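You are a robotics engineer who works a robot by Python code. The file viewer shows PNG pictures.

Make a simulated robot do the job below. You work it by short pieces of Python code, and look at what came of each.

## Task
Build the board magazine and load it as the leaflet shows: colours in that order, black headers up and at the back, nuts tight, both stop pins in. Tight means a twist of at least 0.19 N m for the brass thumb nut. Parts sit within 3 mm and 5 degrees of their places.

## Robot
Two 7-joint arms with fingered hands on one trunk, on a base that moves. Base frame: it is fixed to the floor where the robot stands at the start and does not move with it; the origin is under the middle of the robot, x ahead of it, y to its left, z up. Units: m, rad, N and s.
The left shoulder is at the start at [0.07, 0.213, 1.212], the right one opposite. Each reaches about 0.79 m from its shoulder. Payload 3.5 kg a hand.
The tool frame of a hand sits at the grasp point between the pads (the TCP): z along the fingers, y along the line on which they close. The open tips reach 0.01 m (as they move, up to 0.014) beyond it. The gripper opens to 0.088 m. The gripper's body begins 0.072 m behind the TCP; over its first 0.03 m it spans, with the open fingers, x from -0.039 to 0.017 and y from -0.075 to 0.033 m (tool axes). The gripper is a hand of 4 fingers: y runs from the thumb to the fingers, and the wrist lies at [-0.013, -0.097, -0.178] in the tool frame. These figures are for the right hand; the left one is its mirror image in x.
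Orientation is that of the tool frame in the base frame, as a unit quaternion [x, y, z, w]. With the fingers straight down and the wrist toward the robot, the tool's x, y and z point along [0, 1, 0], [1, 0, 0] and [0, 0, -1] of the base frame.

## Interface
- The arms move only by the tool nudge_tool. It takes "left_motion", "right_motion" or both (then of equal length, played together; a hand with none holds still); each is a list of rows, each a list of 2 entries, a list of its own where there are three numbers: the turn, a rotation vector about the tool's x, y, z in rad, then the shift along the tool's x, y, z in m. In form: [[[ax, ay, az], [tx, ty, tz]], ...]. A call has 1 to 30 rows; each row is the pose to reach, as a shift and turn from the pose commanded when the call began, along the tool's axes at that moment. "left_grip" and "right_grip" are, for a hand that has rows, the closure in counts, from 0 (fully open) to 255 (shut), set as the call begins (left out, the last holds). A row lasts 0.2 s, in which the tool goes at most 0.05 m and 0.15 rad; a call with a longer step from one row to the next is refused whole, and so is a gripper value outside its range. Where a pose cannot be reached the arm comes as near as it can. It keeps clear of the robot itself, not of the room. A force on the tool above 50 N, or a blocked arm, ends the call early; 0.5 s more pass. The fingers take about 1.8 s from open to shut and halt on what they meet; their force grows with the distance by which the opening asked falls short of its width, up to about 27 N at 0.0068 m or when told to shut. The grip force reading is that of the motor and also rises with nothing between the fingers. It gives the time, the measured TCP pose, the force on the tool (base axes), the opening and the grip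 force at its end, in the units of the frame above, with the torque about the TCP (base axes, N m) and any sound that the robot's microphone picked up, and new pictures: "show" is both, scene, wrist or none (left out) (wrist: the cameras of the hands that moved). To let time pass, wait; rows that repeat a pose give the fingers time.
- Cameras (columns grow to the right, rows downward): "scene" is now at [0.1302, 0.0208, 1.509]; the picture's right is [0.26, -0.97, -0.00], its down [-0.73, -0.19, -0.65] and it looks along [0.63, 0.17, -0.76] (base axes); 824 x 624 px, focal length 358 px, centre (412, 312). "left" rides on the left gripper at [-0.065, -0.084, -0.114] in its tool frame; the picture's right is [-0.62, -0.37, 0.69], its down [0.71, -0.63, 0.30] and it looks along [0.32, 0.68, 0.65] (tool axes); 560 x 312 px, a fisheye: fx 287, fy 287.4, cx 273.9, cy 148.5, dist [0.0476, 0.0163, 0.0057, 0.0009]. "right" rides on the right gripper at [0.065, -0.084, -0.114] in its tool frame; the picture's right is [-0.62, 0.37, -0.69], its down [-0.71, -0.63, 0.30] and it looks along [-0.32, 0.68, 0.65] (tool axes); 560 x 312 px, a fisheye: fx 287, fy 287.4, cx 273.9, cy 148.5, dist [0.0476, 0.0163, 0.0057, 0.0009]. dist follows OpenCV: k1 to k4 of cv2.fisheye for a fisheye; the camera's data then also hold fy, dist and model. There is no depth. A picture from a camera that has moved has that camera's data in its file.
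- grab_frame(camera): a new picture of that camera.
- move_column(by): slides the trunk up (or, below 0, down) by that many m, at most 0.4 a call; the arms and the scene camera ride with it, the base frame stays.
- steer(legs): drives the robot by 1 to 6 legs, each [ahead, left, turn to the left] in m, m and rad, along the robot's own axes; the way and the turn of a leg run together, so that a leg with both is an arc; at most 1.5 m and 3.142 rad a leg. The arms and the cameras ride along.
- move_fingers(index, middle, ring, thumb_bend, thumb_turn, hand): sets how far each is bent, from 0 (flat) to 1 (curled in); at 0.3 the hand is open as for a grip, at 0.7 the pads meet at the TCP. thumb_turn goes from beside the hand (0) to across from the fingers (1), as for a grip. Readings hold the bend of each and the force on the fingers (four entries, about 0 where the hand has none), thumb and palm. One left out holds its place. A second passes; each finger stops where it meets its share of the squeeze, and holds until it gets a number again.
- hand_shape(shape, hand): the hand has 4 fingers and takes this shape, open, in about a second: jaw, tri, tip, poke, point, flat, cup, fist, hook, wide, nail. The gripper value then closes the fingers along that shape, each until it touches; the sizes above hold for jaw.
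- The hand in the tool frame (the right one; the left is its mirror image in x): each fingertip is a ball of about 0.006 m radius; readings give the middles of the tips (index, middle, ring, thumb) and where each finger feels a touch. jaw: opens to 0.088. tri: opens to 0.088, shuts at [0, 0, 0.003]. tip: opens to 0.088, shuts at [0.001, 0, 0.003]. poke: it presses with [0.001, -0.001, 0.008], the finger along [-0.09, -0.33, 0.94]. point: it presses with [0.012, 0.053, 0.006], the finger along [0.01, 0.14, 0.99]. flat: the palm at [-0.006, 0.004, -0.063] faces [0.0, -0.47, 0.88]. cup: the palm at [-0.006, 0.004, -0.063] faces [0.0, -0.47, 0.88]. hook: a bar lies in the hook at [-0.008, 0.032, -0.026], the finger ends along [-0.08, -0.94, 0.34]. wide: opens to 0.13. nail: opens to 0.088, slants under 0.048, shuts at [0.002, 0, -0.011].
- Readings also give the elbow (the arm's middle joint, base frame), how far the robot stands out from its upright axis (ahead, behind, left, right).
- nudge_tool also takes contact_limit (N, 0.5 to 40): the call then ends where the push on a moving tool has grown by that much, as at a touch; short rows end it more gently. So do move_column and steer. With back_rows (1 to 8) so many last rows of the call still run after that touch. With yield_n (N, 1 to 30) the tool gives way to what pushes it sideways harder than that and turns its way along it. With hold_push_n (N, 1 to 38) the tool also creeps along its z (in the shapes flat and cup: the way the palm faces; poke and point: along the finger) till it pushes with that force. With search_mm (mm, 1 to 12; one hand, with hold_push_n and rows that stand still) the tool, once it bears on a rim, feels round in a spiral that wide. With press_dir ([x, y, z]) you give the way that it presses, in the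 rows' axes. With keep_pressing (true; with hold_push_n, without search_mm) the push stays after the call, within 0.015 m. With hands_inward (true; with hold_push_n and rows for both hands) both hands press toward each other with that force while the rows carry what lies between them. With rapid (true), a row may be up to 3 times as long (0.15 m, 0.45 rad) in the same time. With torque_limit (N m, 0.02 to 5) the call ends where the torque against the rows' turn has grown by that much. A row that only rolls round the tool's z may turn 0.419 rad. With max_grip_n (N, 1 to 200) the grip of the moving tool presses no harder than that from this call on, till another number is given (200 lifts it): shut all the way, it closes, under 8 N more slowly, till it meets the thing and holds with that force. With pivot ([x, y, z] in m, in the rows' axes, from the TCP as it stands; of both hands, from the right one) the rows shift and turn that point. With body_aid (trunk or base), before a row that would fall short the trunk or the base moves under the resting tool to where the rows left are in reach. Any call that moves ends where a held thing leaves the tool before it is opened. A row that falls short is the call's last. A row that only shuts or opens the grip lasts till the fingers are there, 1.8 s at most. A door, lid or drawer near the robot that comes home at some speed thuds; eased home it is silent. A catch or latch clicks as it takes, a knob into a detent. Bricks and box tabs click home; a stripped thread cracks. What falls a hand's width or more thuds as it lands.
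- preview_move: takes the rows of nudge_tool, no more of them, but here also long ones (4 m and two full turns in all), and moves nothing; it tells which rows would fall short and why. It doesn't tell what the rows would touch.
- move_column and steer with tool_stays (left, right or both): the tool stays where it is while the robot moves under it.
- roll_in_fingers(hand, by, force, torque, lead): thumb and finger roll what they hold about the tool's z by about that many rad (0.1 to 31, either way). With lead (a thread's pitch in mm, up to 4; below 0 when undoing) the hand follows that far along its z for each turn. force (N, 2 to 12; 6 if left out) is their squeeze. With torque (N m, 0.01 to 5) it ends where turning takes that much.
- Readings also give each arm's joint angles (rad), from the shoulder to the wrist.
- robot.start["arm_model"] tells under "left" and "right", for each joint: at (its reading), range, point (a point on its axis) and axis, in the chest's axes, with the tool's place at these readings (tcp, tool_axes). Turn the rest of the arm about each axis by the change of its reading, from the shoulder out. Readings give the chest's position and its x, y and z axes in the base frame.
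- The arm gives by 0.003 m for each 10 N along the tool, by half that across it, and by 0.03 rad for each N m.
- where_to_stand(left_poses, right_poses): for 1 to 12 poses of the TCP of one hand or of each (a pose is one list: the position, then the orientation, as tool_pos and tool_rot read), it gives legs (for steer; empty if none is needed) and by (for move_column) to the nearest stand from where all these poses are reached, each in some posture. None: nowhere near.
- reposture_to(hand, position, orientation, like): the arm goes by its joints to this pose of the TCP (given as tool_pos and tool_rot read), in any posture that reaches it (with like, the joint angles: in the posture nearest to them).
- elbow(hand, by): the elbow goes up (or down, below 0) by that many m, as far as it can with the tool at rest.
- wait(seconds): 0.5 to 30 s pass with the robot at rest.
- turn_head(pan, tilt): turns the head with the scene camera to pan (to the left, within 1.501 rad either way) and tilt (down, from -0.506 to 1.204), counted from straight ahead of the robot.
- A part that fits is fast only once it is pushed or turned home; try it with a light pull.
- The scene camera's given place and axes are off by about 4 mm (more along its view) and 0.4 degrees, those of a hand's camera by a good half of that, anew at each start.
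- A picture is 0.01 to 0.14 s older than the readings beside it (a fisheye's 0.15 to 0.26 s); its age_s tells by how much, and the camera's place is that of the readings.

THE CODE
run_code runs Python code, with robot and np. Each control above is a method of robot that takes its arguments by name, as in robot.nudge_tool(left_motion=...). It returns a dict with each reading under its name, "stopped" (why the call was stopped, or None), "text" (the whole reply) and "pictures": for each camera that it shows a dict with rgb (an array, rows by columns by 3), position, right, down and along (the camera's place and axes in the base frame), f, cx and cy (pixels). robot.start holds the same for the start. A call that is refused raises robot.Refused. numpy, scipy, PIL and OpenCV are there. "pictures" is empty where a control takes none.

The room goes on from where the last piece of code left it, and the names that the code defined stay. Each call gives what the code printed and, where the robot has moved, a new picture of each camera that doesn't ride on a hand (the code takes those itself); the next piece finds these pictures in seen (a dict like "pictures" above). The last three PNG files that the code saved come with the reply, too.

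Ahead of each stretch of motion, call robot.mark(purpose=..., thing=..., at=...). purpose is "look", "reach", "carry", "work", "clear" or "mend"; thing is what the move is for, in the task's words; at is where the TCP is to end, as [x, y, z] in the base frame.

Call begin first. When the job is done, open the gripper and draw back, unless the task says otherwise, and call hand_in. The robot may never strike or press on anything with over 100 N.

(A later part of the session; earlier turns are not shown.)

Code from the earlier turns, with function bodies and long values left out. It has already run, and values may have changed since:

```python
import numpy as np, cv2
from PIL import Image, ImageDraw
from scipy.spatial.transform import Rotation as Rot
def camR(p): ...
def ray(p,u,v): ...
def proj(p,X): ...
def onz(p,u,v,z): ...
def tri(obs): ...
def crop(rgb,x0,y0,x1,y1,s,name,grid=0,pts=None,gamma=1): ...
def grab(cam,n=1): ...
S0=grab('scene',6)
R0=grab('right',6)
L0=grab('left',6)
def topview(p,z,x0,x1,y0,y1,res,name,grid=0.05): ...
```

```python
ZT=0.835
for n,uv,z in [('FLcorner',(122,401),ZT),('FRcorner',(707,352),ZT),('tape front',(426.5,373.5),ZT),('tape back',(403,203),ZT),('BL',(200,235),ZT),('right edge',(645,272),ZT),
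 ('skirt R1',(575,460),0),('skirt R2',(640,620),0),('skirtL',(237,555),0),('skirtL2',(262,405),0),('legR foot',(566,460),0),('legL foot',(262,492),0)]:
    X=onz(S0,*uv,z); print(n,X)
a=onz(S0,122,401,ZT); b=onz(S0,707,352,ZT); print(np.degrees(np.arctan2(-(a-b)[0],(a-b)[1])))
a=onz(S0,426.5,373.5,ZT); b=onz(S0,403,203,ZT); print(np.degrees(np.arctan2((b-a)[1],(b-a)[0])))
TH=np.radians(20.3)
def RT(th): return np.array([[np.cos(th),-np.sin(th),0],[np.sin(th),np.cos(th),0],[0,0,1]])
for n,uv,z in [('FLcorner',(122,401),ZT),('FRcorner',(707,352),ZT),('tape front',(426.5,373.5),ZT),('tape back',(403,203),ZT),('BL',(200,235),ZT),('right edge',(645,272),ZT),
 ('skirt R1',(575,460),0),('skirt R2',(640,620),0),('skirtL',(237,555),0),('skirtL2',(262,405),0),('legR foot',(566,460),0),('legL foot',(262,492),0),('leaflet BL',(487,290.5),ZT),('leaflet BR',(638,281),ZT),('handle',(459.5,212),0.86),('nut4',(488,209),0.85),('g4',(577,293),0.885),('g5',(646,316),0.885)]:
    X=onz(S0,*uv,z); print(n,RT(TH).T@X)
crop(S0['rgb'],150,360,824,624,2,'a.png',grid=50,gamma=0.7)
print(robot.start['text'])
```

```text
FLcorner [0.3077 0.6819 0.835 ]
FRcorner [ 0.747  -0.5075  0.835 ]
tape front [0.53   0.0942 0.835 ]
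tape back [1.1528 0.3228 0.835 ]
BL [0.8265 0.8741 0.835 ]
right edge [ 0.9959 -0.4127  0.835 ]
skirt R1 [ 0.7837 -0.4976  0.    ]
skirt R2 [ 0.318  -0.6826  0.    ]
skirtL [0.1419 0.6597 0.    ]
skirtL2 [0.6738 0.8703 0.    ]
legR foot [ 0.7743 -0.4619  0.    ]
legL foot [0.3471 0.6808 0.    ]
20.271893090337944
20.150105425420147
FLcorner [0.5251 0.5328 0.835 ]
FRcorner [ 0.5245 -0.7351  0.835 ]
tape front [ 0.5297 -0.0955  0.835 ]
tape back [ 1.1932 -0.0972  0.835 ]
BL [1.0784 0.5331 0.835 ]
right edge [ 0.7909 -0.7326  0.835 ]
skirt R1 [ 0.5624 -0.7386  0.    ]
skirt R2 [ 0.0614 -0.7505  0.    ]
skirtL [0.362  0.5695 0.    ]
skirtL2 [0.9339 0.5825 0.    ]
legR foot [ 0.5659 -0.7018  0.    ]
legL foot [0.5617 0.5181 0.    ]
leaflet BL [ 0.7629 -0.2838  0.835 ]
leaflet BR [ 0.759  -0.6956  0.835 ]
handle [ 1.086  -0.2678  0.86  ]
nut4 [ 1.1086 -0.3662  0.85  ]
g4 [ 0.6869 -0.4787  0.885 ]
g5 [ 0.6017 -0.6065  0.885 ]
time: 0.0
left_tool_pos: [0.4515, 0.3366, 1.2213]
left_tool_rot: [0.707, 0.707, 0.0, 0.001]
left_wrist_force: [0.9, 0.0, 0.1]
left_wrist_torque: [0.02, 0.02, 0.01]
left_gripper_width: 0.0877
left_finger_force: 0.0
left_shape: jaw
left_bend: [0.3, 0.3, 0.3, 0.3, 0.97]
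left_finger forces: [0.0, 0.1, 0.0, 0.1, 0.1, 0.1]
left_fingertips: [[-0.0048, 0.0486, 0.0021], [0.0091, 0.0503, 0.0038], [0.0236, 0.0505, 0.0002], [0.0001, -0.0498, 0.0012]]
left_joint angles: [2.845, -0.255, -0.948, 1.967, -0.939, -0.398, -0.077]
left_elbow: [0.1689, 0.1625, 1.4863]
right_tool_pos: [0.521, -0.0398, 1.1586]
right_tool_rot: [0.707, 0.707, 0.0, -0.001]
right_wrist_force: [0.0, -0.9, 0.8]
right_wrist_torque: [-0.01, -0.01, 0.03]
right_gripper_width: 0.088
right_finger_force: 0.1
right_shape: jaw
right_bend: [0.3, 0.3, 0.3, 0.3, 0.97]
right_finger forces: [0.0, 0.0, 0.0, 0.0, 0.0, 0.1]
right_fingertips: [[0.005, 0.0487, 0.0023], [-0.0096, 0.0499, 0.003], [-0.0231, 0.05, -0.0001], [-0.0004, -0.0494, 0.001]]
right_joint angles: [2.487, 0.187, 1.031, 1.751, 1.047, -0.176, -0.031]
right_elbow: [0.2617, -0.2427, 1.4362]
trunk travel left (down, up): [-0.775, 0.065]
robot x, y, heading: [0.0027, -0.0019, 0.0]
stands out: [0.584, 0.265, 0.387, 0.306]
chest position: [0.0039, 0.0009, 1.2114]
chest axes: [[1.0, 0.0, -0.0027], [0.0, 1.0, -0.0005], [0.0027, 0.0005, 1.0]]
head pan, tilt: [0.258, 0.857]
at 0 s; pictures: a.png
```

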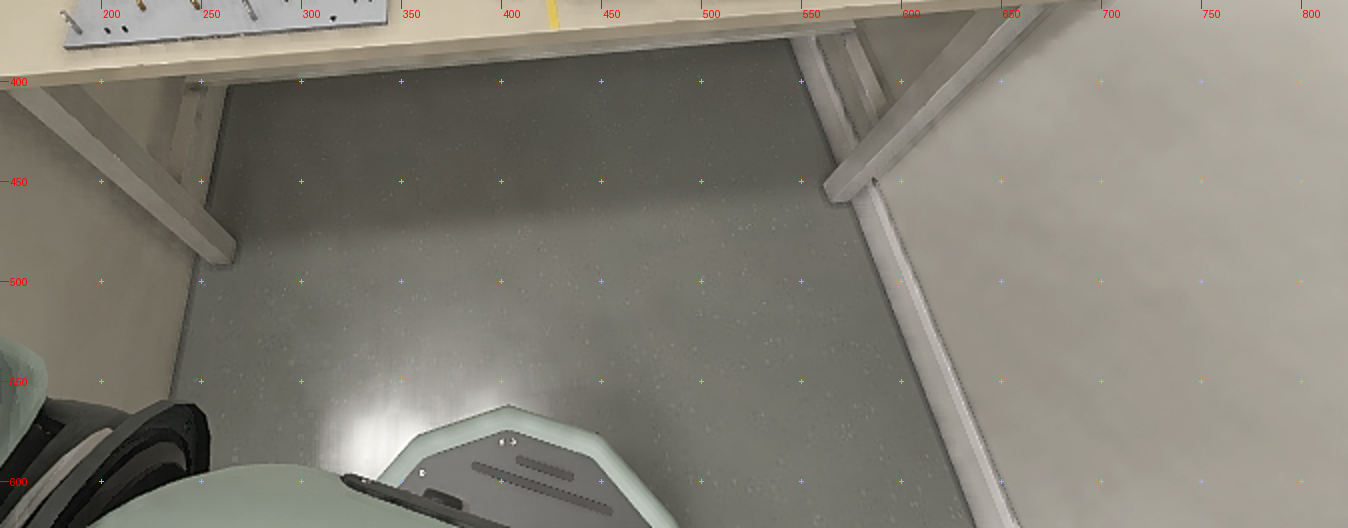

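```python
h2 = r'''
from scipy.spatial.transform import Slerp
from scipy.optimize import least_squares
TH=np.radians(20.2)
def RZ(th): return np.array([[np.cos(th),-np.sin(th),0],[np.sin(th),np.cos(th),0],[0,0,1.]])
def RX(th): return Rot.from_rotvec([th,0,0]).as_matrix()
def RY(th): return Rot.from_rotvec([0,th,0]).as_matrix()
BT=RZ(TH)   # table -> base
D=np.radians
DOWN=np.array([[0,1,0],[1,0,0],[0,0,-1.]]).T
ST={}
def upd(r):
    for k,v in r.items():
        if k not in('pictures','arm_model'): ST[k]=v
    return r
def pose(h):
    return BT.T@np.array(ST[h+'_tool_pos']), BT.T@Rot.from_quat(ST[h+'_tool_rot']).as_matrix()
def force(h): return BT.T@np.array(ST[h+'_wrist_force'])
def torque(h): return BT.T@np.array(ST[h+'_wrist_torque'])
def toT(p):
    q=dict(p)
    for k in('position','right','down','along'): q[k]=BT.T@np.array(p[k],float)
    return q
def G(cam,n=4):
    p=toT(grab(cam,n)); p['cam']=cam
    if cam!='scene': p['tool']=pose(cam)
    return p
def chest():
    return BT.T@np.array(ST['chest position']), BT.T@np.array(ST['chest axes']).T
AM=robot.start['arm_model']
def fk(h,q,ch=None):
    m=AM[h]; R=np.eye(3); t=np.zeros(3); pts=[]; axs=[]
    for i in range(7):
        a=np.array(m['axis'][i]); a=a/np.linalg.norm(a); p=np.array(m['point'][i])
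        pts.append(R@p+t); axs.append(R@a)
        Ri=Rot.from_rotvec(a*(q[i]-m['at'][i])).as_matrix()
        t=R@(p-Ri@p)+t; R=R@Ri
    P=R@np.array(m['tcp'])+t; Q=R@np.array(m['tool_axes']).T
    cp,cR=ch if ch is not None else chest()
    return cp+cR@P, cR@Q, np.array(pts)@cR.T+cp, np.array(axs)@cR.T
def ik(h,P,R,q0,ch=None,wreg=0.02,margin=0.05,it=60):
    rg=np.array(AM[h]['range']); lo=rg[:,0]+margin; hi=rg[:,1]-margin
    q=np.clip(np.array(q0,float),lo,hi)
    for _ in range(it):
        p,r,pts,axs=fk(h,q,ch)
        e=np.r_[P-p,0.25*Rot.from_matrix(R@r.T).as_rotvec()]
        if np.linalg.norm(e)<2e-4: break
        J=np.vstack([np.cross(axs,p-pts).T,0.25*axs.T])
        free=np.ones(7,bool)
        for _ in range(3):
            Jf=J*free
            dq=Jf.T@np.linalg.solve(Jf@Jf.T+wreg**2*np.eye(6),e)
            bad=((q<=lo+1e-9)&(dq<0))|((q>=hi-1e-9)&(dq>0))
            if not bad.any(): break
            free&=~bad
        s=min(1,0.4/max(np.abs(dq).max(),1e-9))
        q=np.clip(q+s*dq,lo,hi)
    p,r,pts,axs=fk(h,q,ch)
    return q,np.linalg.norm(P-p),np.linalg.norm(Rot.from_matrix(R@r.T).as_rotvec()),pts
def stand(u,v,z=1.2114,hd=0): return np.array([u,v,z]),RZ(hd)
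def rep(h,full=False):
    P,R=pose(h)
    print(h,'P',P,'z',R[:,2].round(3),'y',R[:,1].round(3),'F',force(h).round(1),'T',torque(h).round(2),'w',ST[h+'_gripper_width'],'gf',ST[h+'_finger_force'])
    print('   q',ST[h+'_joint angles'],'elbow',(BT.T@np.array(ST[h+'_elbow'])).round(3),'chest',chest()[0],'stopped',ST.get('stopped'),'t',ST['time'])
    if full: print(ST['text'])
def mark(purpose,thing,P): robot.mark(purpose=purpose,thing=thing,at=[float(x) for x in BT@np.array(P)])
def path(P0,R0,way,step=0.04,astep=0.12,n=None,smooth=0.0):
    # way: list of (P,R); returns evenly spaced poses along the polyline (corners rounded by smooth)
    Ps=[P0]+[np.array(w[0],float) for w in way]; Rs=[R0]+[w[1] for w in way]
    cost=[max(np.linalg.norm(Ps[i+1]-Ps[i])/step,np.linalg.norm(Rot.from_matrix(Rs[i].T@Rs[i+1]).as_rotvec())/astep,1e-3) for i in range(len(way))]
    s=np.r_[0,np.cumsum(cost)]
    if n is None: n=max(1,int(np.ceil(s[-1]-1e-6)))
    sl=Slerp(s,Rot.from_matrix(np.array(Rs))); Ps=np.array(Ps)
    f=lambda x: np.array([np.interp(x,s,Ps[:,k]) for k in range(3)])
    out=[]
    for x in np.linspace(0,s[-1],n+1)[1:]:
        w=min(smooth,x,s[-1]-x)
        if w>1e-6:
            xs=np.clip(np.linspace(x-w,x+w,9),0,s[-1]); out.append((np.mean([f(a) for a in xs],0),sl(xs).mean().as_matrix()))
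        else: out.append((f(x),sl(min(x,s[-1])).as_matrix()))
    return out
def torows(P0,R0,poses):
    return [[[float(a) for a in Rot.from_matrix(R0.T@R).as_rotvec()],[float(a) for a in R0.T@(P-P0)]] for P,R in poses]
def preview(h,way,**k):
    P0,R0=pose(h)
    r=robot.preview_move(**{h+'_motion':torows(P0,R0,way)}); return r['text']
def go(h,way,step=0.04,astep=0.12,smooth=0.0,grip=None,hold=0,n=None,**kw):
    P0,R0=pose(h)
    ps=path(P0,R0,way,step,astep,n,smooth); ps=ps+[ps[-1]]*hold
    r=None
    while ps:
        k=len(ps) if len(ps)<=30 else int(np.ceil(len(ps)/np.ceil(len(ps)/30)))
        a={h+'_motion':torows(P0,R0,ps[:k])}
        if grip is not None: a[h+'_grip']=int(grip)
        r=upd(robot.nudge_tool(**a,**kw))
        if r['stopped']: print('STOPPED',r['stopped']); break
        P0,R0=ps[k-1]; ps=ps[k:]
    return r
def simpath(h,way,ch=None,q0=None,start=None,show=True):
    q=np.array(ST[h+'_joint angles'] if q0 is None else q0)
    P0,R0=start if start is not None else pose(h)
    out=[]
    for P,R in path(P0,R0,way):
        q,ep,er,pts=ik(h,P,R,q,ch); out.append((q,ep,er,pts))
    if show: print('max err',round(max(o[1] for o in out),4),round(max(o[2] for o in out),3),'q',q.round(2),'elbow',pts[3].round(3),'wrist',pts[5].round(3),'v range',round(min(o[3][:,1].min() for o in out),3),round(max(o[3][:,1].max() for o in out),3))
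    return out
'''
open('h2.py','w').write(h2); exec(h2)
upd(robot.start)
for h in('left','right'):
    p,r,pts,axs=fk(h,ST[h+'_joint angles']); print(p,pose(h)[0]); print(pts)
    print(fk(h,np.zeros(7),stand(0,0,0)))
S0=toT(S0);L0=toT(L0);R0=toT(R0)
```

```text
[0.5364 0.1601 1.2224] [0.54   0.16   1.2213]
[[0.1166 0.1124 1.2115]
 [0.1399 0.1757 1.2116]
 [0.1557 0.1461 1.2935]
 [0.2171 0.0922 1.4854]
 [0.3901 0.2249 1.4364]
 [0.4495 0.2053 1.4001]
 [0.4807 0.1939 1.3562]]
(array([ 0.0392,  0.2001, -0.789 ]), array([[ 0.    ,  0.8003, -0.5997],
       [ 1.    ,  0.0004,  0.0005],
       [ 0.0006, -0.5997, -0.8003]]), array([[ 0.0667,  0.1448,  0.0004],
       [ 0.0667,  0.2123,  0.0004],
       [ 0.0669,  0.2123, -0.0882],
       [ 0.0386,  0.2124, -0.2948],
       [ 0.0681,  0.2126, -0.5163],
       [ 0.0683,  0.2126, -0.5886],
       [ 0.0685,  0.2126, -0.6436]]), array([[ 0.    , -1.    , -0.0005],
       [ 1.    ,  0.    ,  0.0027],
       [-0.0027, -0.0006,  1.    ],
       [-0.    ,  1.    ,  0.0005],
       [ 1.    ,  0.    ,  0.0027],
       [ 0.    , -1.    , -0.0006],
       [-0.0027, -0.0006,  1.    ]]))
[ 0.472  -0.2171  1.159 ] [ 0.4752 -0.2173  1.1586]
[[ 0.0162 -0.1606  1.2116]
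 [-0.0072 -0.2239  1.2115]
 [ 0.0369 -0.2576  1.2806]
 [ 0.1617 -0.3184  1.4362]
 [ 0.3268 -0.1766  1.3858]
 [ 0.3764 -0.1953  1.3367]
 [ 0.4076 -0.2067  1.2928]]
(array([ 0.0392, -0.2005, -0.7891]), array([[-0.    ,  0.8003, -0.5996],
       [ 1.    ,  0.0003,  0.0003],
       [ 0.0004, -0.5996, -0.8003]]), array([[ 0.0667, -0.146 ,  0.0003],
       [ 0.0667, -0.2135,  0.0003],
       [ 0.0669, -0.2134, -0.0883],
       [ 0.0386, -0.2132, -0.2949],
       [ 0.0681, -0.2132, -0.5164],
       [ 0.0683, -0.2132, -0.5887],
       [ 0.0684, -0.2131, -0.6437]]), array([[ 0.    , -1.    , -0.0005],
       [-1.    , -0.    , -0.0028],
       [ 0.0028,  0.0005, -1.    ],
       [ 0.    ,  1.    ,  0.0005],
       [-1.    , -0.    , -0.0027],
       [ 0.    , -1.    , -0.0004],
       [ 0.0028,  0.0004, -1.    ]]))
at 0 s; pictures: none, as the robot has not moved
```

```python
def postures(h,P,R,ch,n=60,seed=0):
    rs=np.random.RandomState(seed); rg=np.array(AM[h]['range']); out=[]
    for _ in range(n):
        q,ep,er,pts=ik(h,P,R,rs.uniform(rg[:,0],rg[:,1])*0.8,ch,it=80)
        if ep<1e-3 and er<5e-3: out.append((q,pts))
    out.sort(key=lambda o:o[1][3][2])
    return out
ch=stand(0.22,-0.15)
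for q,pts in postures('right',np.array([0.54,-0.50,1.05]),DOWN,ch,40): print(q.round(2),pts[3].round(3),pts[5].round(3))
```

```text
at 0 s; pictures: none, as the robot has not moved
```

```python
for P in ([0.54,-0.50,1.05],[0.6,-0.5,1.0],[0.6,-0.5,0.95],[0.63,-0.34,1.05],[0.63,-0.34,0.9],[0.69,-0.48,0.88]):
    print(P)
    o=postures('right',np.array(P),DOWN,ch,30)
    for q,pts in o[:2]+o[-2:]: print('  ',q.round(2),pts[3].round(3),pts[5].round(3))
print(ik('right',np.array([0.54,-0.50,1.05]),DOWN,[0.3,0.5,0,1.5,0,0,0],ch))
```

```text
[0.54, -0.5, 1.05]
[0.6, -0.5, 1.0]
   [ 2.39  1.66  0.95  2.39  1.27  0.33 -0.89] [ 0.296 -0.66   1.197] [ 0.503 -0.513  1.178]
   [ 2.39  1.66  0.95  2.39  1.27  0.33 -0.89] [ 0.296 -0.66   1.197] [ 0.503 -0.513  1.178]
   [ 2.86  0.51 -0.54  2.41 -0.16  0.27 -0.76] [ 0.379 -0.522  1.445] [ 0.503 -0.513  1.178]
   [ 2.77  0.38 -0.61  2.41 -0.35  0.28 -0.74] [ 0.406 -0.489  1.452] [ 0.503 -0.513  1.178]
[0.6, -0.5, 0.95]
   [ 0.32 -0.26 -2.38  2.37 -0.11  1.96  2.24] [ 0.398 -0.307  0.943] [ 0.503 -0.512  1.127]
   [ 0.32 -0.26 -2.37  2.37 -0.1   1.96  2.24] [ 0.399 -0.306  0.944] [ 0.503 -0.512  1.127]
   [ 2.72  0.7  -0.46  2.37 -0.12  0.41 -0.86] [ 0.399 -0.564  1.399] [ 0.503 -0.513  1.128]
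   [ 2.61  0.54 -0.54  2.37 -0.33  0.42 -0.83] [ 0.431 -0.529  1.411] [ 0.503 -0.513  1.128]
[0.63, -0.34, 1.05]
   [2.13 0.87 1.33 2.46 1.42 0.28 0.01] [ 0.47  -0.571  1.318] [ 0.534 -0.353  1.228]
   [2.13 0.87 1.33 2.46 1.42 0.28 0.01] [ 0.47  -0.571  1.318] [ 0.534 -0.353  1.228]
   [2.22 0.85 1.21 2.46 1.34 0.27 0.01] [ 0.463 -0.568  1.334] [ 0.534 -0.353  1.228]
   [2.24 0.85 1.18 2.46 1.32 0.27 0.01] [ 0.462 -0.567  1.337] [ 0.534 -0.353  1.228]
[0.63, -0.34, 0.9]
   [ 0.12  0.53  2.51  2.33 -0.98  1.64  2.95] [ 0.342 -0.497  0.953] [ 0.533 -0.353  1.078]
   [ 1.24  0.92  1.68  2.31  1.42  0.88 -0.29] [ 0.478 -0.581  1.149] [ 0.533 -0.353  1.078]
   [ 2.24 -0.1  -0.    2.35 -0.01  0.75  0.09] [ 0.534 -0.334  1.373] [ 0.533 -0.353  1.078]
   [ 2.24 -0.01  0.06  2.35  0.09  0.75  0.07] [ 0.536 -0.36   1.373] [ 0.533 -0.353  1.078]
[0.69, -0.48, 0.88]
   [ 0.31 -0.27 -2.48  2.    0.02  1.58  2.45] [ 0.398 -0.302  0.944] [ 0.593 -0.492  1.058]
   [ 0.45 -0.33 -2.17  1.97  0.82  1.6   2.95] [ 0.428 -0.291  0.961] [ 0.593 -0.493  1.058]
   [ 2.11  0.2  -0.42  1.99 -0.5   0.48 -0.39] [ 0.547 -0.432  1.336] [ 0.593 -0.493  1.058]
   [ 2.2   0.53 -0.15  2.   -0.17  0.43 -0.6 ] [ 0.507 -0.516  1.338] [ 0.593 -0.493  1.058]
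(array([ 2.2905, -0.088 , -1.4113,  2.4633, -1.4161,  0.0095, -0.7894]), np.float64(0.01912649210033909), np.float64(0.061241522477707346), array([[ 0.2867, -0.296 ,  1.2117],
       [ 0.2867, -0.3635,  1.2116],
       [ 0.3529, -0.3557,  1.2699],
       [ 0.5122, -0.366 ,  1.4041],
       [ 0.4242, -0.5384,  1.2924],
       [ 0.4648, -0.5348,  1.2327],
       [ 0.496 , -0.5323,  1.1875]]))
at 0 s; pictures: none, as the robot has not moved
```

```python
def basepose():
    x,y,h=ST['robot x, y, heading']; return (BT.T@np.array([x,y,0]))[:2], h-TH
def leg_to(u,v,hd=0):
    p,h=basepose(); d=RZ(h)[:2,:2].T@(np.array([u,v])-p); t=hd-h
    if abs(t)>1e-4:
        V=np.array([[np.sin(t),-(1-np.cos(t))],[1-np.cos(t),np.sin(t)]])/t; d=np.linalg.solve(V,d)
    return [float(d[0]),float(d[1]),float(t)]
print(leg_to(0.17,-0.15))
mark('reach','guide blocks',[0.69,-0.19,1.159])
r=upd(robot.steer(legs=[leg_to(0.17,-0.15)]))
print(r['text']); print(basepose())
```

```text
[0.1923401716445995, -0.11611953720702535, 0.35255650890285456]
time: 2.4
left_tool_pos: [0.5193, 0.3841, 1.2206]
left_tool_rot: [0.575, 0.818, 0.0, 0.001]
left_wrist_force: [0.1, 0.4, 0.3]
left_wrist_torque: [-0.01, 0.0, -0.01]
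left_gripper_width: 0.0877
left_finger_force: 0.1
left_shape: jaw
left_bend: [0.3, 0.3, 0.3, 0.3, 0.97]
left_finger forces: [0.0, 0.0, 0.1, 0.0, 0.0, 0.1]
left_fingertips: [[-0.0048, 0.0486, 0.0021], [0.0091, 0.0503, 0.0038], [0.0236, 0.0505, 0.0002], [0.0001, -0.0498, 0.0012]]
left_joint angles: [2.847, -0.255, -0.948, 1.967, -0.941, -0.4, -0.077]
left_elbow: [0.3123, 0.1283, 1.4883]
right_tool_pos: [0.7108, 0.0541, 1.1575]
right_tool_rot: [0.576, 0.817, -0.001, 0.0]
right_wrist_force: [-0.4, 0.7, -0.2]
right_wrist_torque: [0.01, 0.0, -0.05]
right_gripper_width: 0.088
right_finger_force: 0.0
right_shape: jaw
right_bend: [0.3, 0.3, 0.3, 0.3, 0.97]
right_finger forces: [0.0, 0.0, 0.0, 0.0, 0.0, 0.0]
right_fingertips: [[0.005, 0.0487, 0.0023], [-0.0096, 0.0499, 0.003], [-0.0231, 0.05, -0.0001], [-0.0004, -0.0494, 0.001]]
right_joint angles: [2.489, 0.187, 1.033, 1.751, 1.049, -0.178, -0.031]
right_elbow: [0.5345, -0.2236, 1.4368]
trunk travel left (down, up): [-0.775, 0.065]
robot x, y, heading: [0.2086, -0.0783, 0.345]
stands out: [0.584, 0.265, 0.386, 0.306]
chest position: [0.2095, -0.0811, 1.2116]
chest axes: [[0.9414, 0.3373, -0.0033], [-0.3373, 0.9414, -0.0002], [0.003, 0.0013, 1.0]]
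head pan, tilt: [0.258, 0.857]
(array([ 0.1687, -0.1455]), np.float64(-0.007556508902854586))
at 2 s; pictures: scene
```

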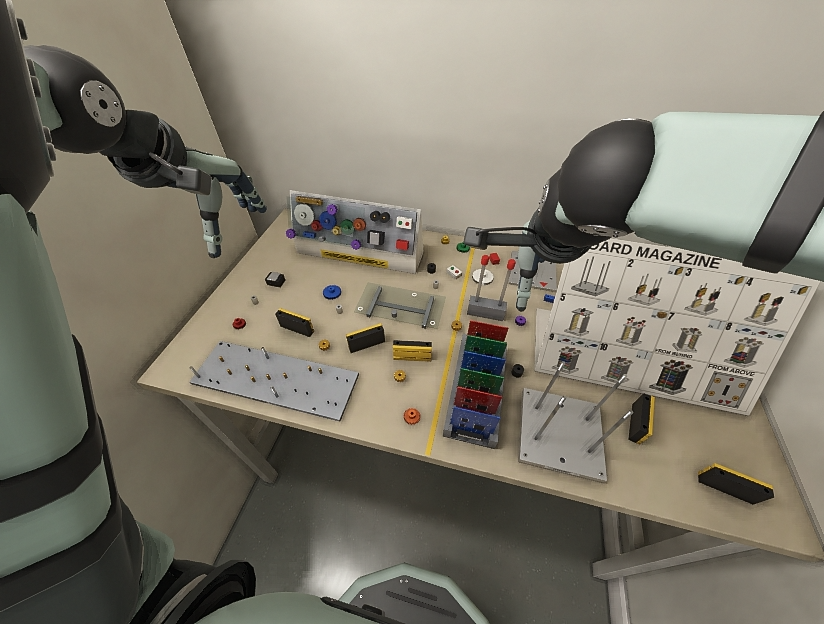

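```python
S1=G('scene',10); R1=G('right',6); L1=G('left',6)
crop(S1['rgb'],530,230,824,425,5,'a.png',grid=0)
crop(R1['rgb'],0,0,560,312,2,'b.png')
crop(L1['rgb'],0,0,560,312,2,'c.png')
```

```text
at 2 s; pictures: a.png, b.png, c.png
```

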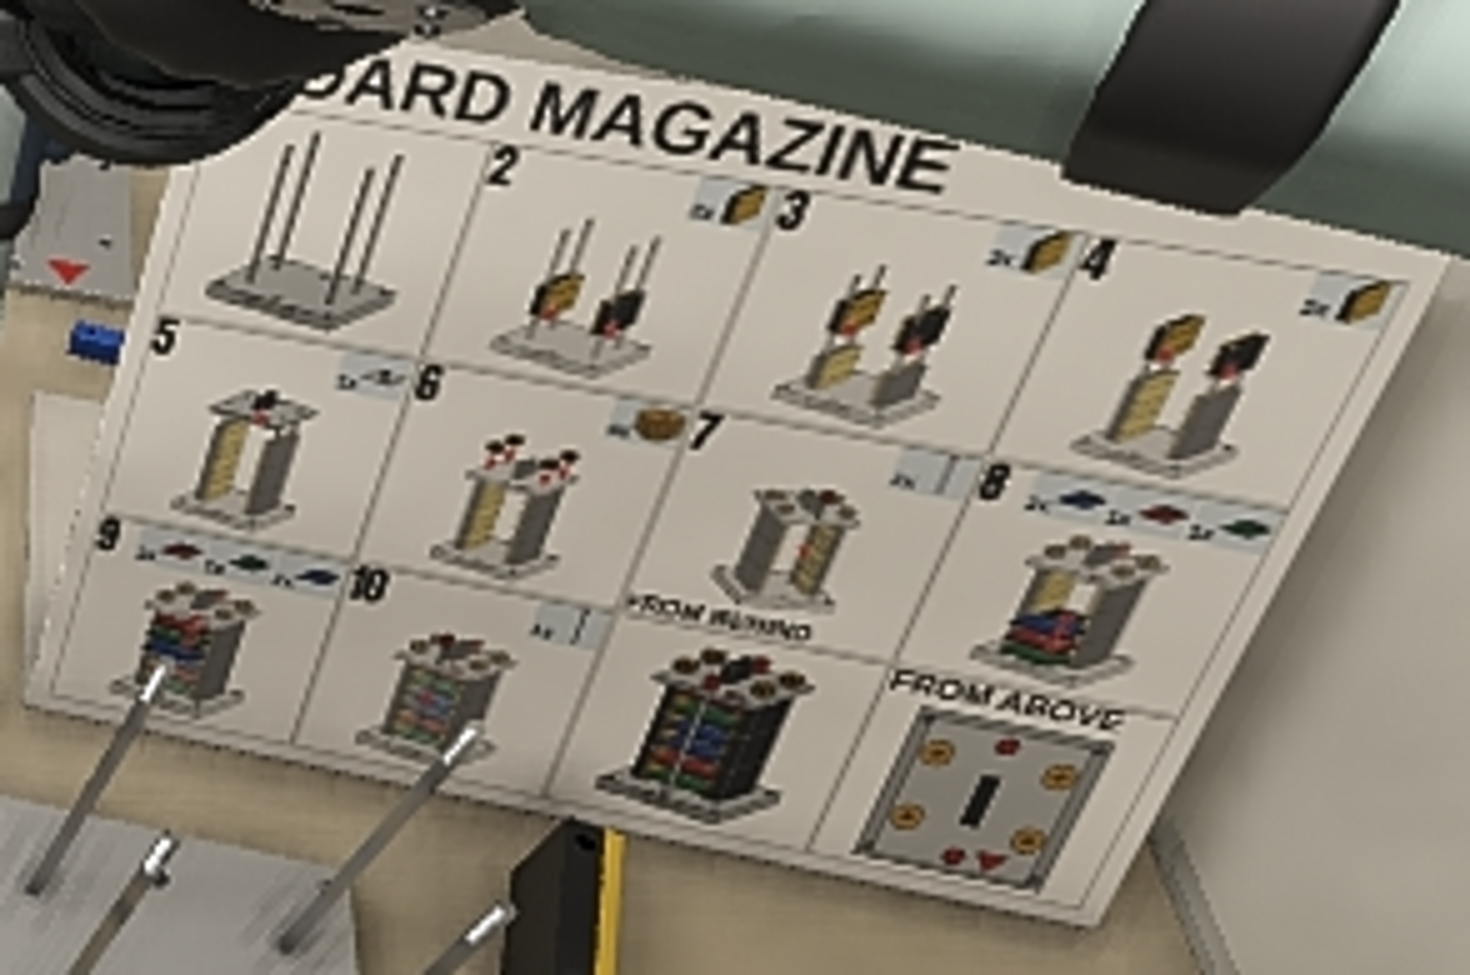

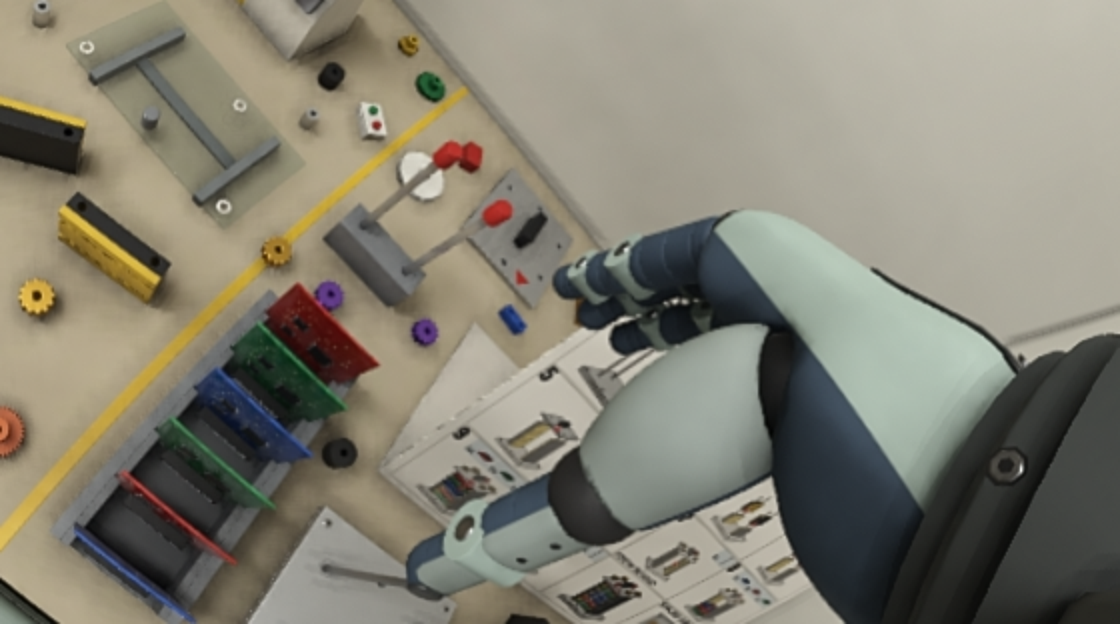

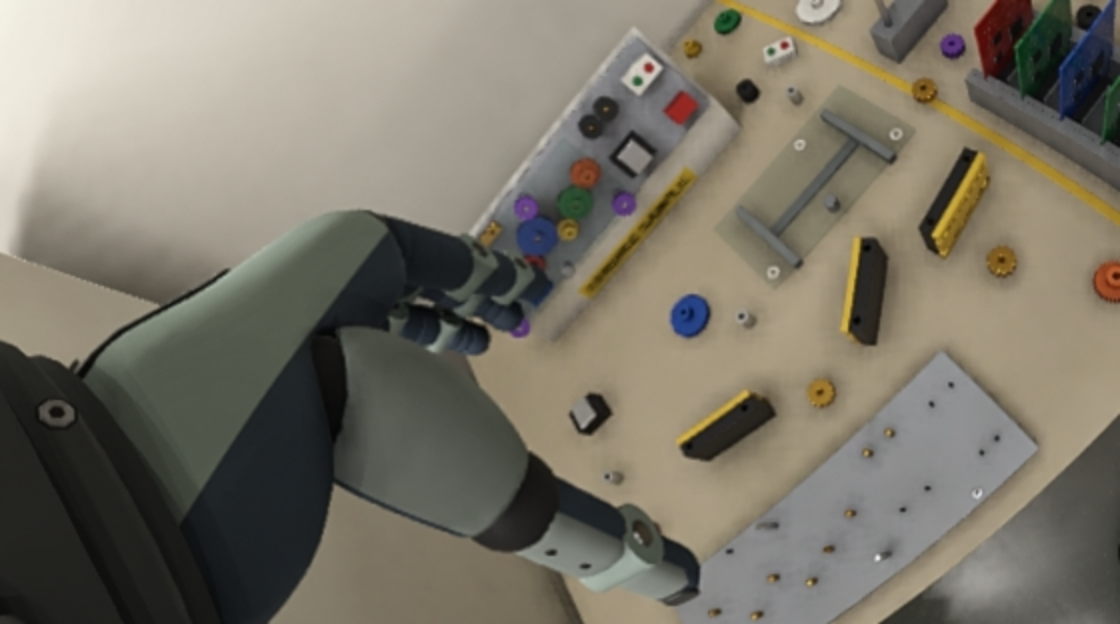

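```python
crop(S1['rgb'],500,340,680,500,8,'a.png',grid=10)
crop(S1['rgb'],660,390,824,540,8,'b.png',grid=10)
crop(S0['rgb'],540,260,700,360,8,'c.png',grid=10)
```

```text
at 2 s; pictures: a.png, b.png, c.png
```

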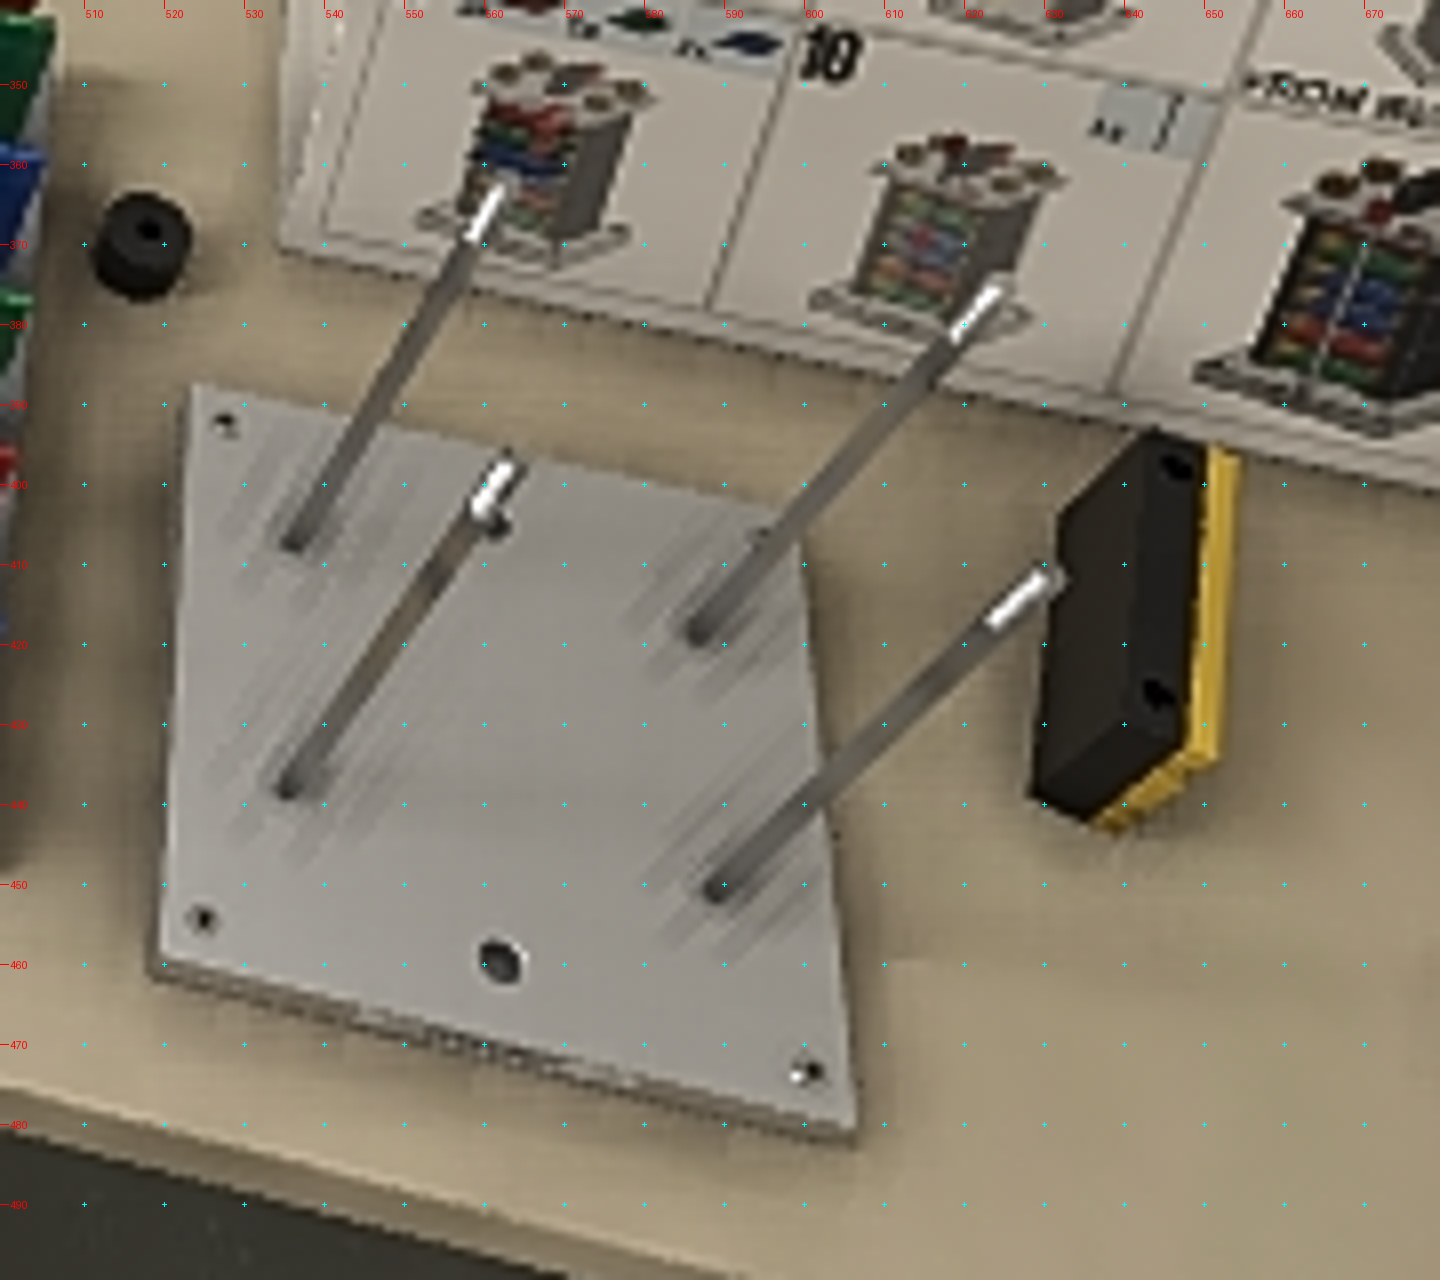

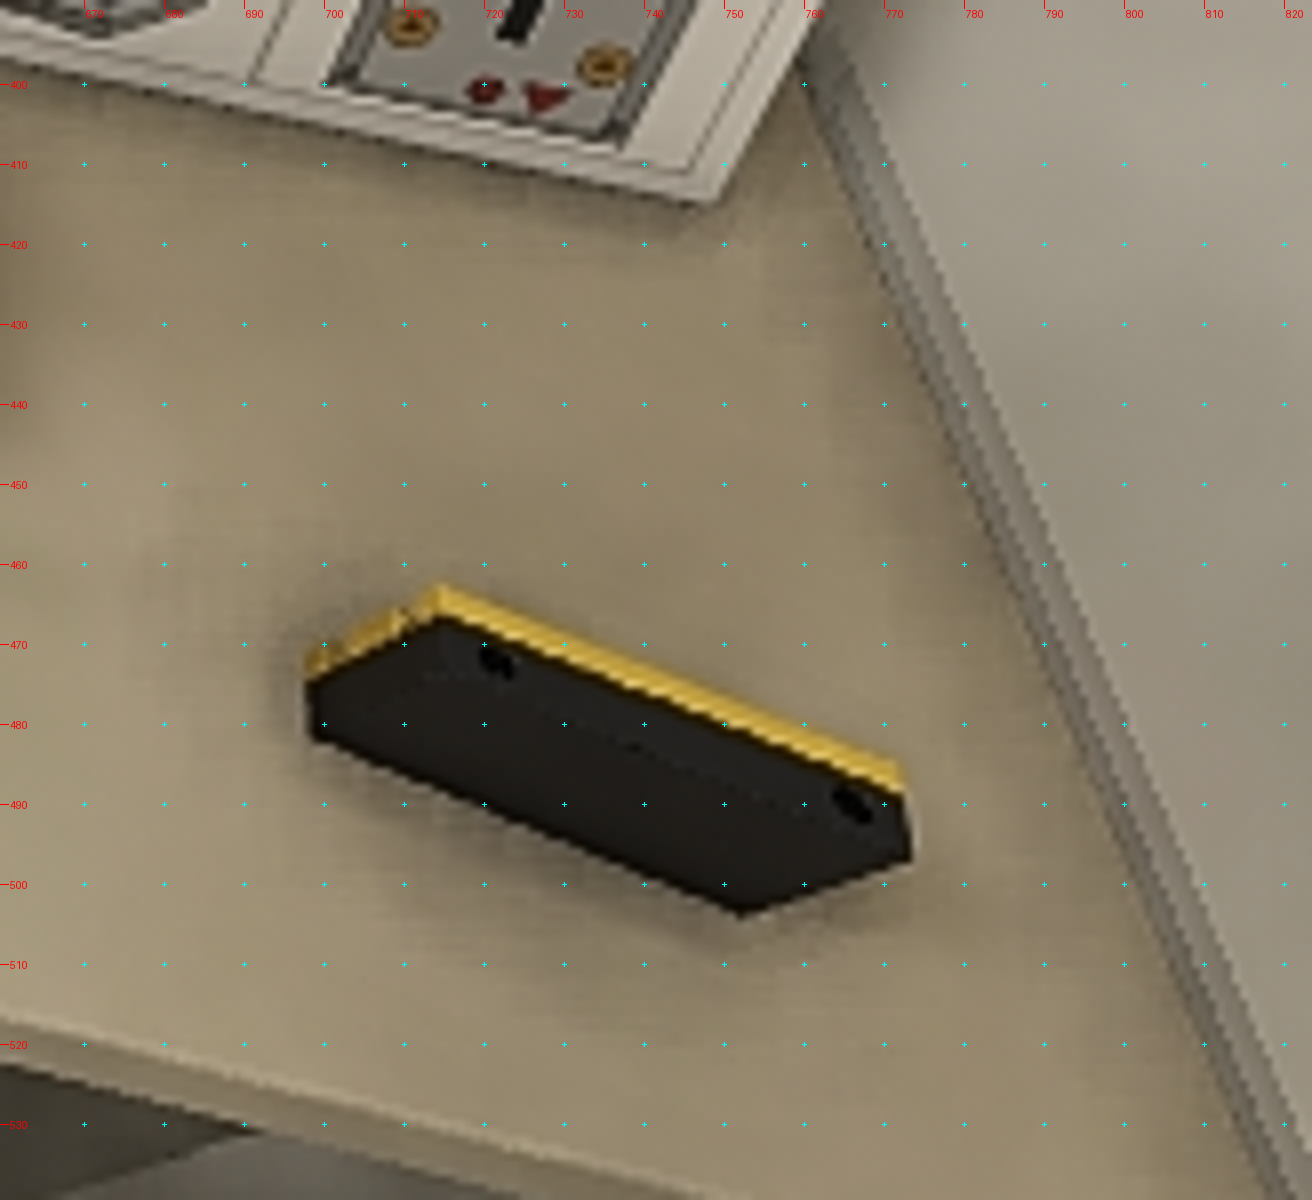

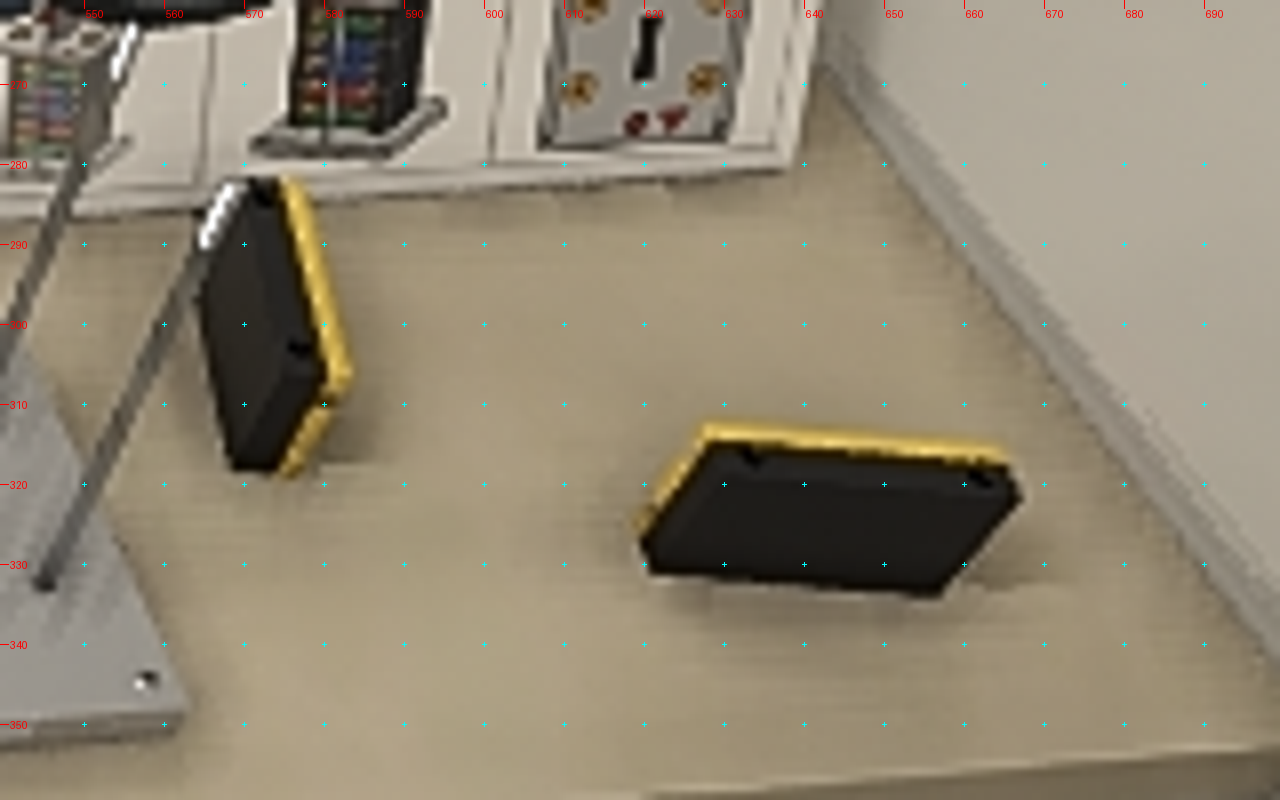

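```python
for n,a,b in [('hole',(528.5,343.7),(562,459.6)),('FL',(505.3,335.5),(535.4,438)),('FR',(545,332),(589,450.7)),('BL',(498.2,314.5),(536,407)),('BR',(536.3,311.7),(586.7,418.7)),
 ('BLtop',(512.5,263.5),(562,362.3)),('FRtop',(568.7,282.5),(630.8,411.5)),('leafletBL',(487,290.5),(535,370.5)),('leaflet BR',(638,280.8),(748.5,415)),
 ('g4a',(577,303),(644.3,426.2)),('g4b',(572.3,283.6),(646.5,397.7)),('g5a',(633.5,316.7),(721.5,472.2)),('g5b',(662,319),(766,490)),('screwFL',(501.5,348.5),(525,454.4)),('screwFR',(558.2,344.2),(601,473.3)),('screwBL',(488,306),(527.6,392))]:
    print(n,*tri([(S0,*a),(S1,*b)]))
for n,uv in [('FL',(535.4,438)),('FR',(589,450.7)),('BL',(536,407)),('BR',(586.7,418.7)),('hole',(562,459.6)),('hole b',(561.3,405)),('c1',(519.5,459)),('c2',(606.3,480.5)),('c3',(523.3,387.3))]:
    print(n,onz(S1,*uv,0.847))
print('leaflet TL', tri([(S0,491,168.5),(R0,307,-3)]))
d=ray(S1,820,281.5); t=(-0.695-S1['position'][1])/d[1]; print('TR',S1['position']+t*d)
d=ray(S0,491,168.5); t=(-0.284-S0['position'][1])/d[1]; print('TL',S0['position']+t*d)
print(S1['position'])
```

```text
hole [ 0.5766 -0.3345  0.8478] [array([1. , 0.3]), array([-1.1, -0.9])]
FL [ 0.6052 -0.288   0.8469] [array([0.6, 0.2]), array([-0.7, -0.5])]
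FR [ 0.6042 -0.3818  0.8499] [array([1. , 0.3]), array([-1.1, -0.8])]
BL [ 0.6696 -0.2875  0.8465] [array([0.5, 0.2]), array([-0.5, -0.4])]
BR [ 0.6684 -0.3825  0.8477] [array([0.8, 0.2]), array([-1. , -0.7])]
BLtop [ 0.6675 -0.2866  1.0122] [array([0.6, 0.3]), array([-0.7, -0.6])]
FRtop [ 0.6065 -0.3852  1.0079] [array([1. , 0.2]), array([-1.3, -0.8])]
leafletBL [ 0.7678 -0.2865  0.8289] [array([0.7, 0.3]), array([-0.8, -0.7])]
leaflet BR [ 0.769  -0.7064  0.826 ] [array([1.1, 0. ]), array([-1.6, -0.6])]
g4a [ 0.6635 -0.473   0.8756] [array([0.8, 0.2]), array([-1.1, -0.6])]
g4b [ 0.721 -0.482  0.883] [array([0.9, 0.2]), array([-1.2, -0.6])]
g5a [ 0.6077 -0.5833  0.879 ] [array([0.9, 0.1]), array([-1.3, -0.6])]
g5b [ 0.5947 -0.6445  0.8795] [array([1., 0.]), array([-1.6, -0.7])]
screwFL [ 0.5695 -0.2699  0.8478] [array([0.8, 0.3]), array([-0.9, -0.8])]
screwFR [ 0.5687 -0.4003  0.8486] [array([0.9, 0.2]), array([-1.1, -0.7])]
screwBL [ 0.7004 -0.2701  0.8447] [array([0.6, 0.2]), array([-0.6, -0.5])]
FL [ 0.6044 -0.2891  0.847 ]
FR [ 0.6045 -0.3848  0.847 ]
BL [ 0.6686 -0.2885  0.847 ]
BR [ 0.6679 -0.3845  0.847 ]
hole [ 0.5759 -0.3367  0.847 ]
hole b [ 0.6854 -0.3372  0.847 ]
c1 [ 0.5581 -0.2625  0.847 ]
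c2 [ 0.5583 -0.4106  0.847 ]
c3 [ 0.7069 -0.2618  0.847 ]
leaflet TL (array([ 0.9344, -0.3024,  1.0772]), [array([3.7, 1.1]), array([-2.3, -4.3])])
TR [ 0.8927 -0.695   1.08  ]
TL [ 0.9081 -0.284   1.0945]
[ 0.2967 -0.1297  1.509 ]
at 2 s; pictures: none, as the robot has not moved
```

```python
import time
CAM={}
for h,p in(('right',R1),('left',L1)):
    P,R=p['tool']; CAM[h]=(R.T@(p['position']-P), R.T@camR(p)); print(h,CAM[h])
def simcam(h,P,R):
    p={k:R1[k] for k in('f','fy','cx','cy','dist','model')}; t,C=CAM[h]; C=R@C
    p.update(position=P+R@t,right=C[:,0],down=C[:,1],along=C[:,2]); return p
HM=np.array([(277,140),(290,128),(360,105),(380,103),(440,133),(505,178),(545,167),(560,168),(560,312),(405,312),(388,235),(315,268),(260,292),(215,301),(203,290),(205,272),(272,238),(290,220),(310,190),(330,176),(307,175),(290,160)],np.int32)
LB=np.array([0.765,-0.285,0.833]); LU=np.array([0.135,0,0.252]); LV=np.array([0,-0.415,0])
def leaf(a,b): return LB+a*LV+b*LU
def simview(h,P,R,name=None):
    c=simcam(h,P,R)
    uu,vv=np.meshgrid(np.arange(0,560),np.arange(0,312))
    x=(uu-c['cx'])/c['f']; y=(vv-c['cy'])/c['fy']; td=np.hypot(x,y); th=td/(1+0.05*td**2)
    d=np.stack([np.sin(th)*x/td,np.sin(th)*y/td,np.cos(th)],-1)@camR(c).T
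    n=np.cross(LU,LV); t1=((LB-c['position'])@n)/(d@n); X1=c['position']+d*t1[...,None]
    a=(X1-LB)@LV/(LV@LV); b=(X1-LB)@LU/(LU@LU); ok=(t1>0)&(a>0)&(a<1)&(b>0)&(b<1)
    t2=(0.84-c['position'][2])/d[...,2]; X=np.where(ok[...,None],X1,c['position']+d*np.abs(t2[...,None]))
    uv=proj(S1,X.reshape(-1,3)).astype(np.float32).reshape(312,560,2)
    im=cv2.remap(S1['rgb'],uv[...,0],uv[...,1],cv2.INTER_LINEAR); im[(t2<0)&~ok]=128
    m=HM.copy()
    if h=='left': m[:,0]=548-m[:,0]
    cv2.fillPoly(im,[m],(60,90,80))
    for su in(-1,1):
        for sv in(-1,1):
            pts=proj(c,np.array([[0.636+su*0.032,-0.3365+sv*0.048,z] for z in np.linspace(0.845,1.01,8)])); cv2.polylines(im,[pts.astype(np.int32)],False,(255,0,255),1)
    return im
def Rend(yaw,alpha,side):
    # hand leaning back along the heading yaw by alpha; side=+1: fingers on the left, -1: on the right
    a=np.array([np.cos(yaw),np.sin(yaw),0]); y=side*np.array([-np.sin(yaw),np.cos(yaw),0]); z=np.sin(alpha)*a+np.array([0,0,-np.cos(alpha)])
    return np.array([np.cross(y,z),y,z]).T
ga=onz(S1,644.3,426.2,0.883); gb=onz(S1,646.5,397.7,0.883); print(ga,gb,np.linalg.norm(ga-gb),np.degrees(np.arctan2(*(gb-ga)[1::-1])))
Rg=Rend(D(-9),D(50),1)
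Rs=Slerp([0,1],Rot.from_matrix([pose('right')[1],Rg]))
ims=[simview('right',np.array(P),Rs(s).as_matrix()) for P,s in [([0.68,-0.5,1.05],0.4),([0.68,-0.52,1.03],0.55),([0.66,-0.52,1.0],0.7),([0.62,-0.48,0.93],1.0)]]
Image.fromarray(np.vstack([np.hstack(ims[:2]),np.hstack(ims[2:])])).save('a.png')
way=[(np.array([0.68,-0.5,1.07]),Rs(0.45).as_matrix()),(np.array([0.62,-0.48,0.93]),Rg),(np.array([0.672,-0.475,0.857]),Rg)]
for i in(1,2,3): simpath('right',way[:i])
print(preview('right',way))
```

```text
right (array([ 0.0655, -0.0841, -0.1144]), array([[-0.6203, -0.7151, -0.3222],
       [ 0.37  , -0.629 ,  0.6837],
       [-0.6916,  0.3048,  0.6548]]))
left (array([-0.0645, -0.0843, -0.115 ]), array([[-0.6188,  0.7158,  0.3238],
       [-0.3705, -0.6293,  0.6832],
       [ 0.6927,  0.3027,  0.6546]]))
[ 0.6585 -0.4707  0.883 ] [ 0.7201 -0.484   0.883 ] 0.06301562179798484 -12.14016460443934
max err 0.0001 0.0 q [ 2.67  1.29  0.5   2.03  0.66  0.13 -1.66] elbow [ 0.296 -0.643  1.284] wrist [ 0.548 -0.527  1.221] v range -0.643 -0.244
max err 0.0015 0.009 q [ 0.02  1.65  2.52  2.08 -0.   -0.07 -2.95] elbow [ 0.254 -0.658  1.219] wrist [ 0.478 -0.556  1.056] v range -0.658 -0.243
max err 0.0002 0.0 q [ 1.77  1.1   0.33  1.74 -0.52 -0.05 -2.76] elbow [ 0.376 -0.622  1.213] wrist [ 0.53  -0.551  0.981] v range -0.658 -0.244
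every row is in reach
right fingertips at the last pose, as now bent (base frame): [[0.782, -0.166, 0.853], [0.792, -0.163, 0.863], [0.798, -0.162, 0.876], [0.804, -0.262, 0.858]]
at 2 s; pictures: scene, a.png
```

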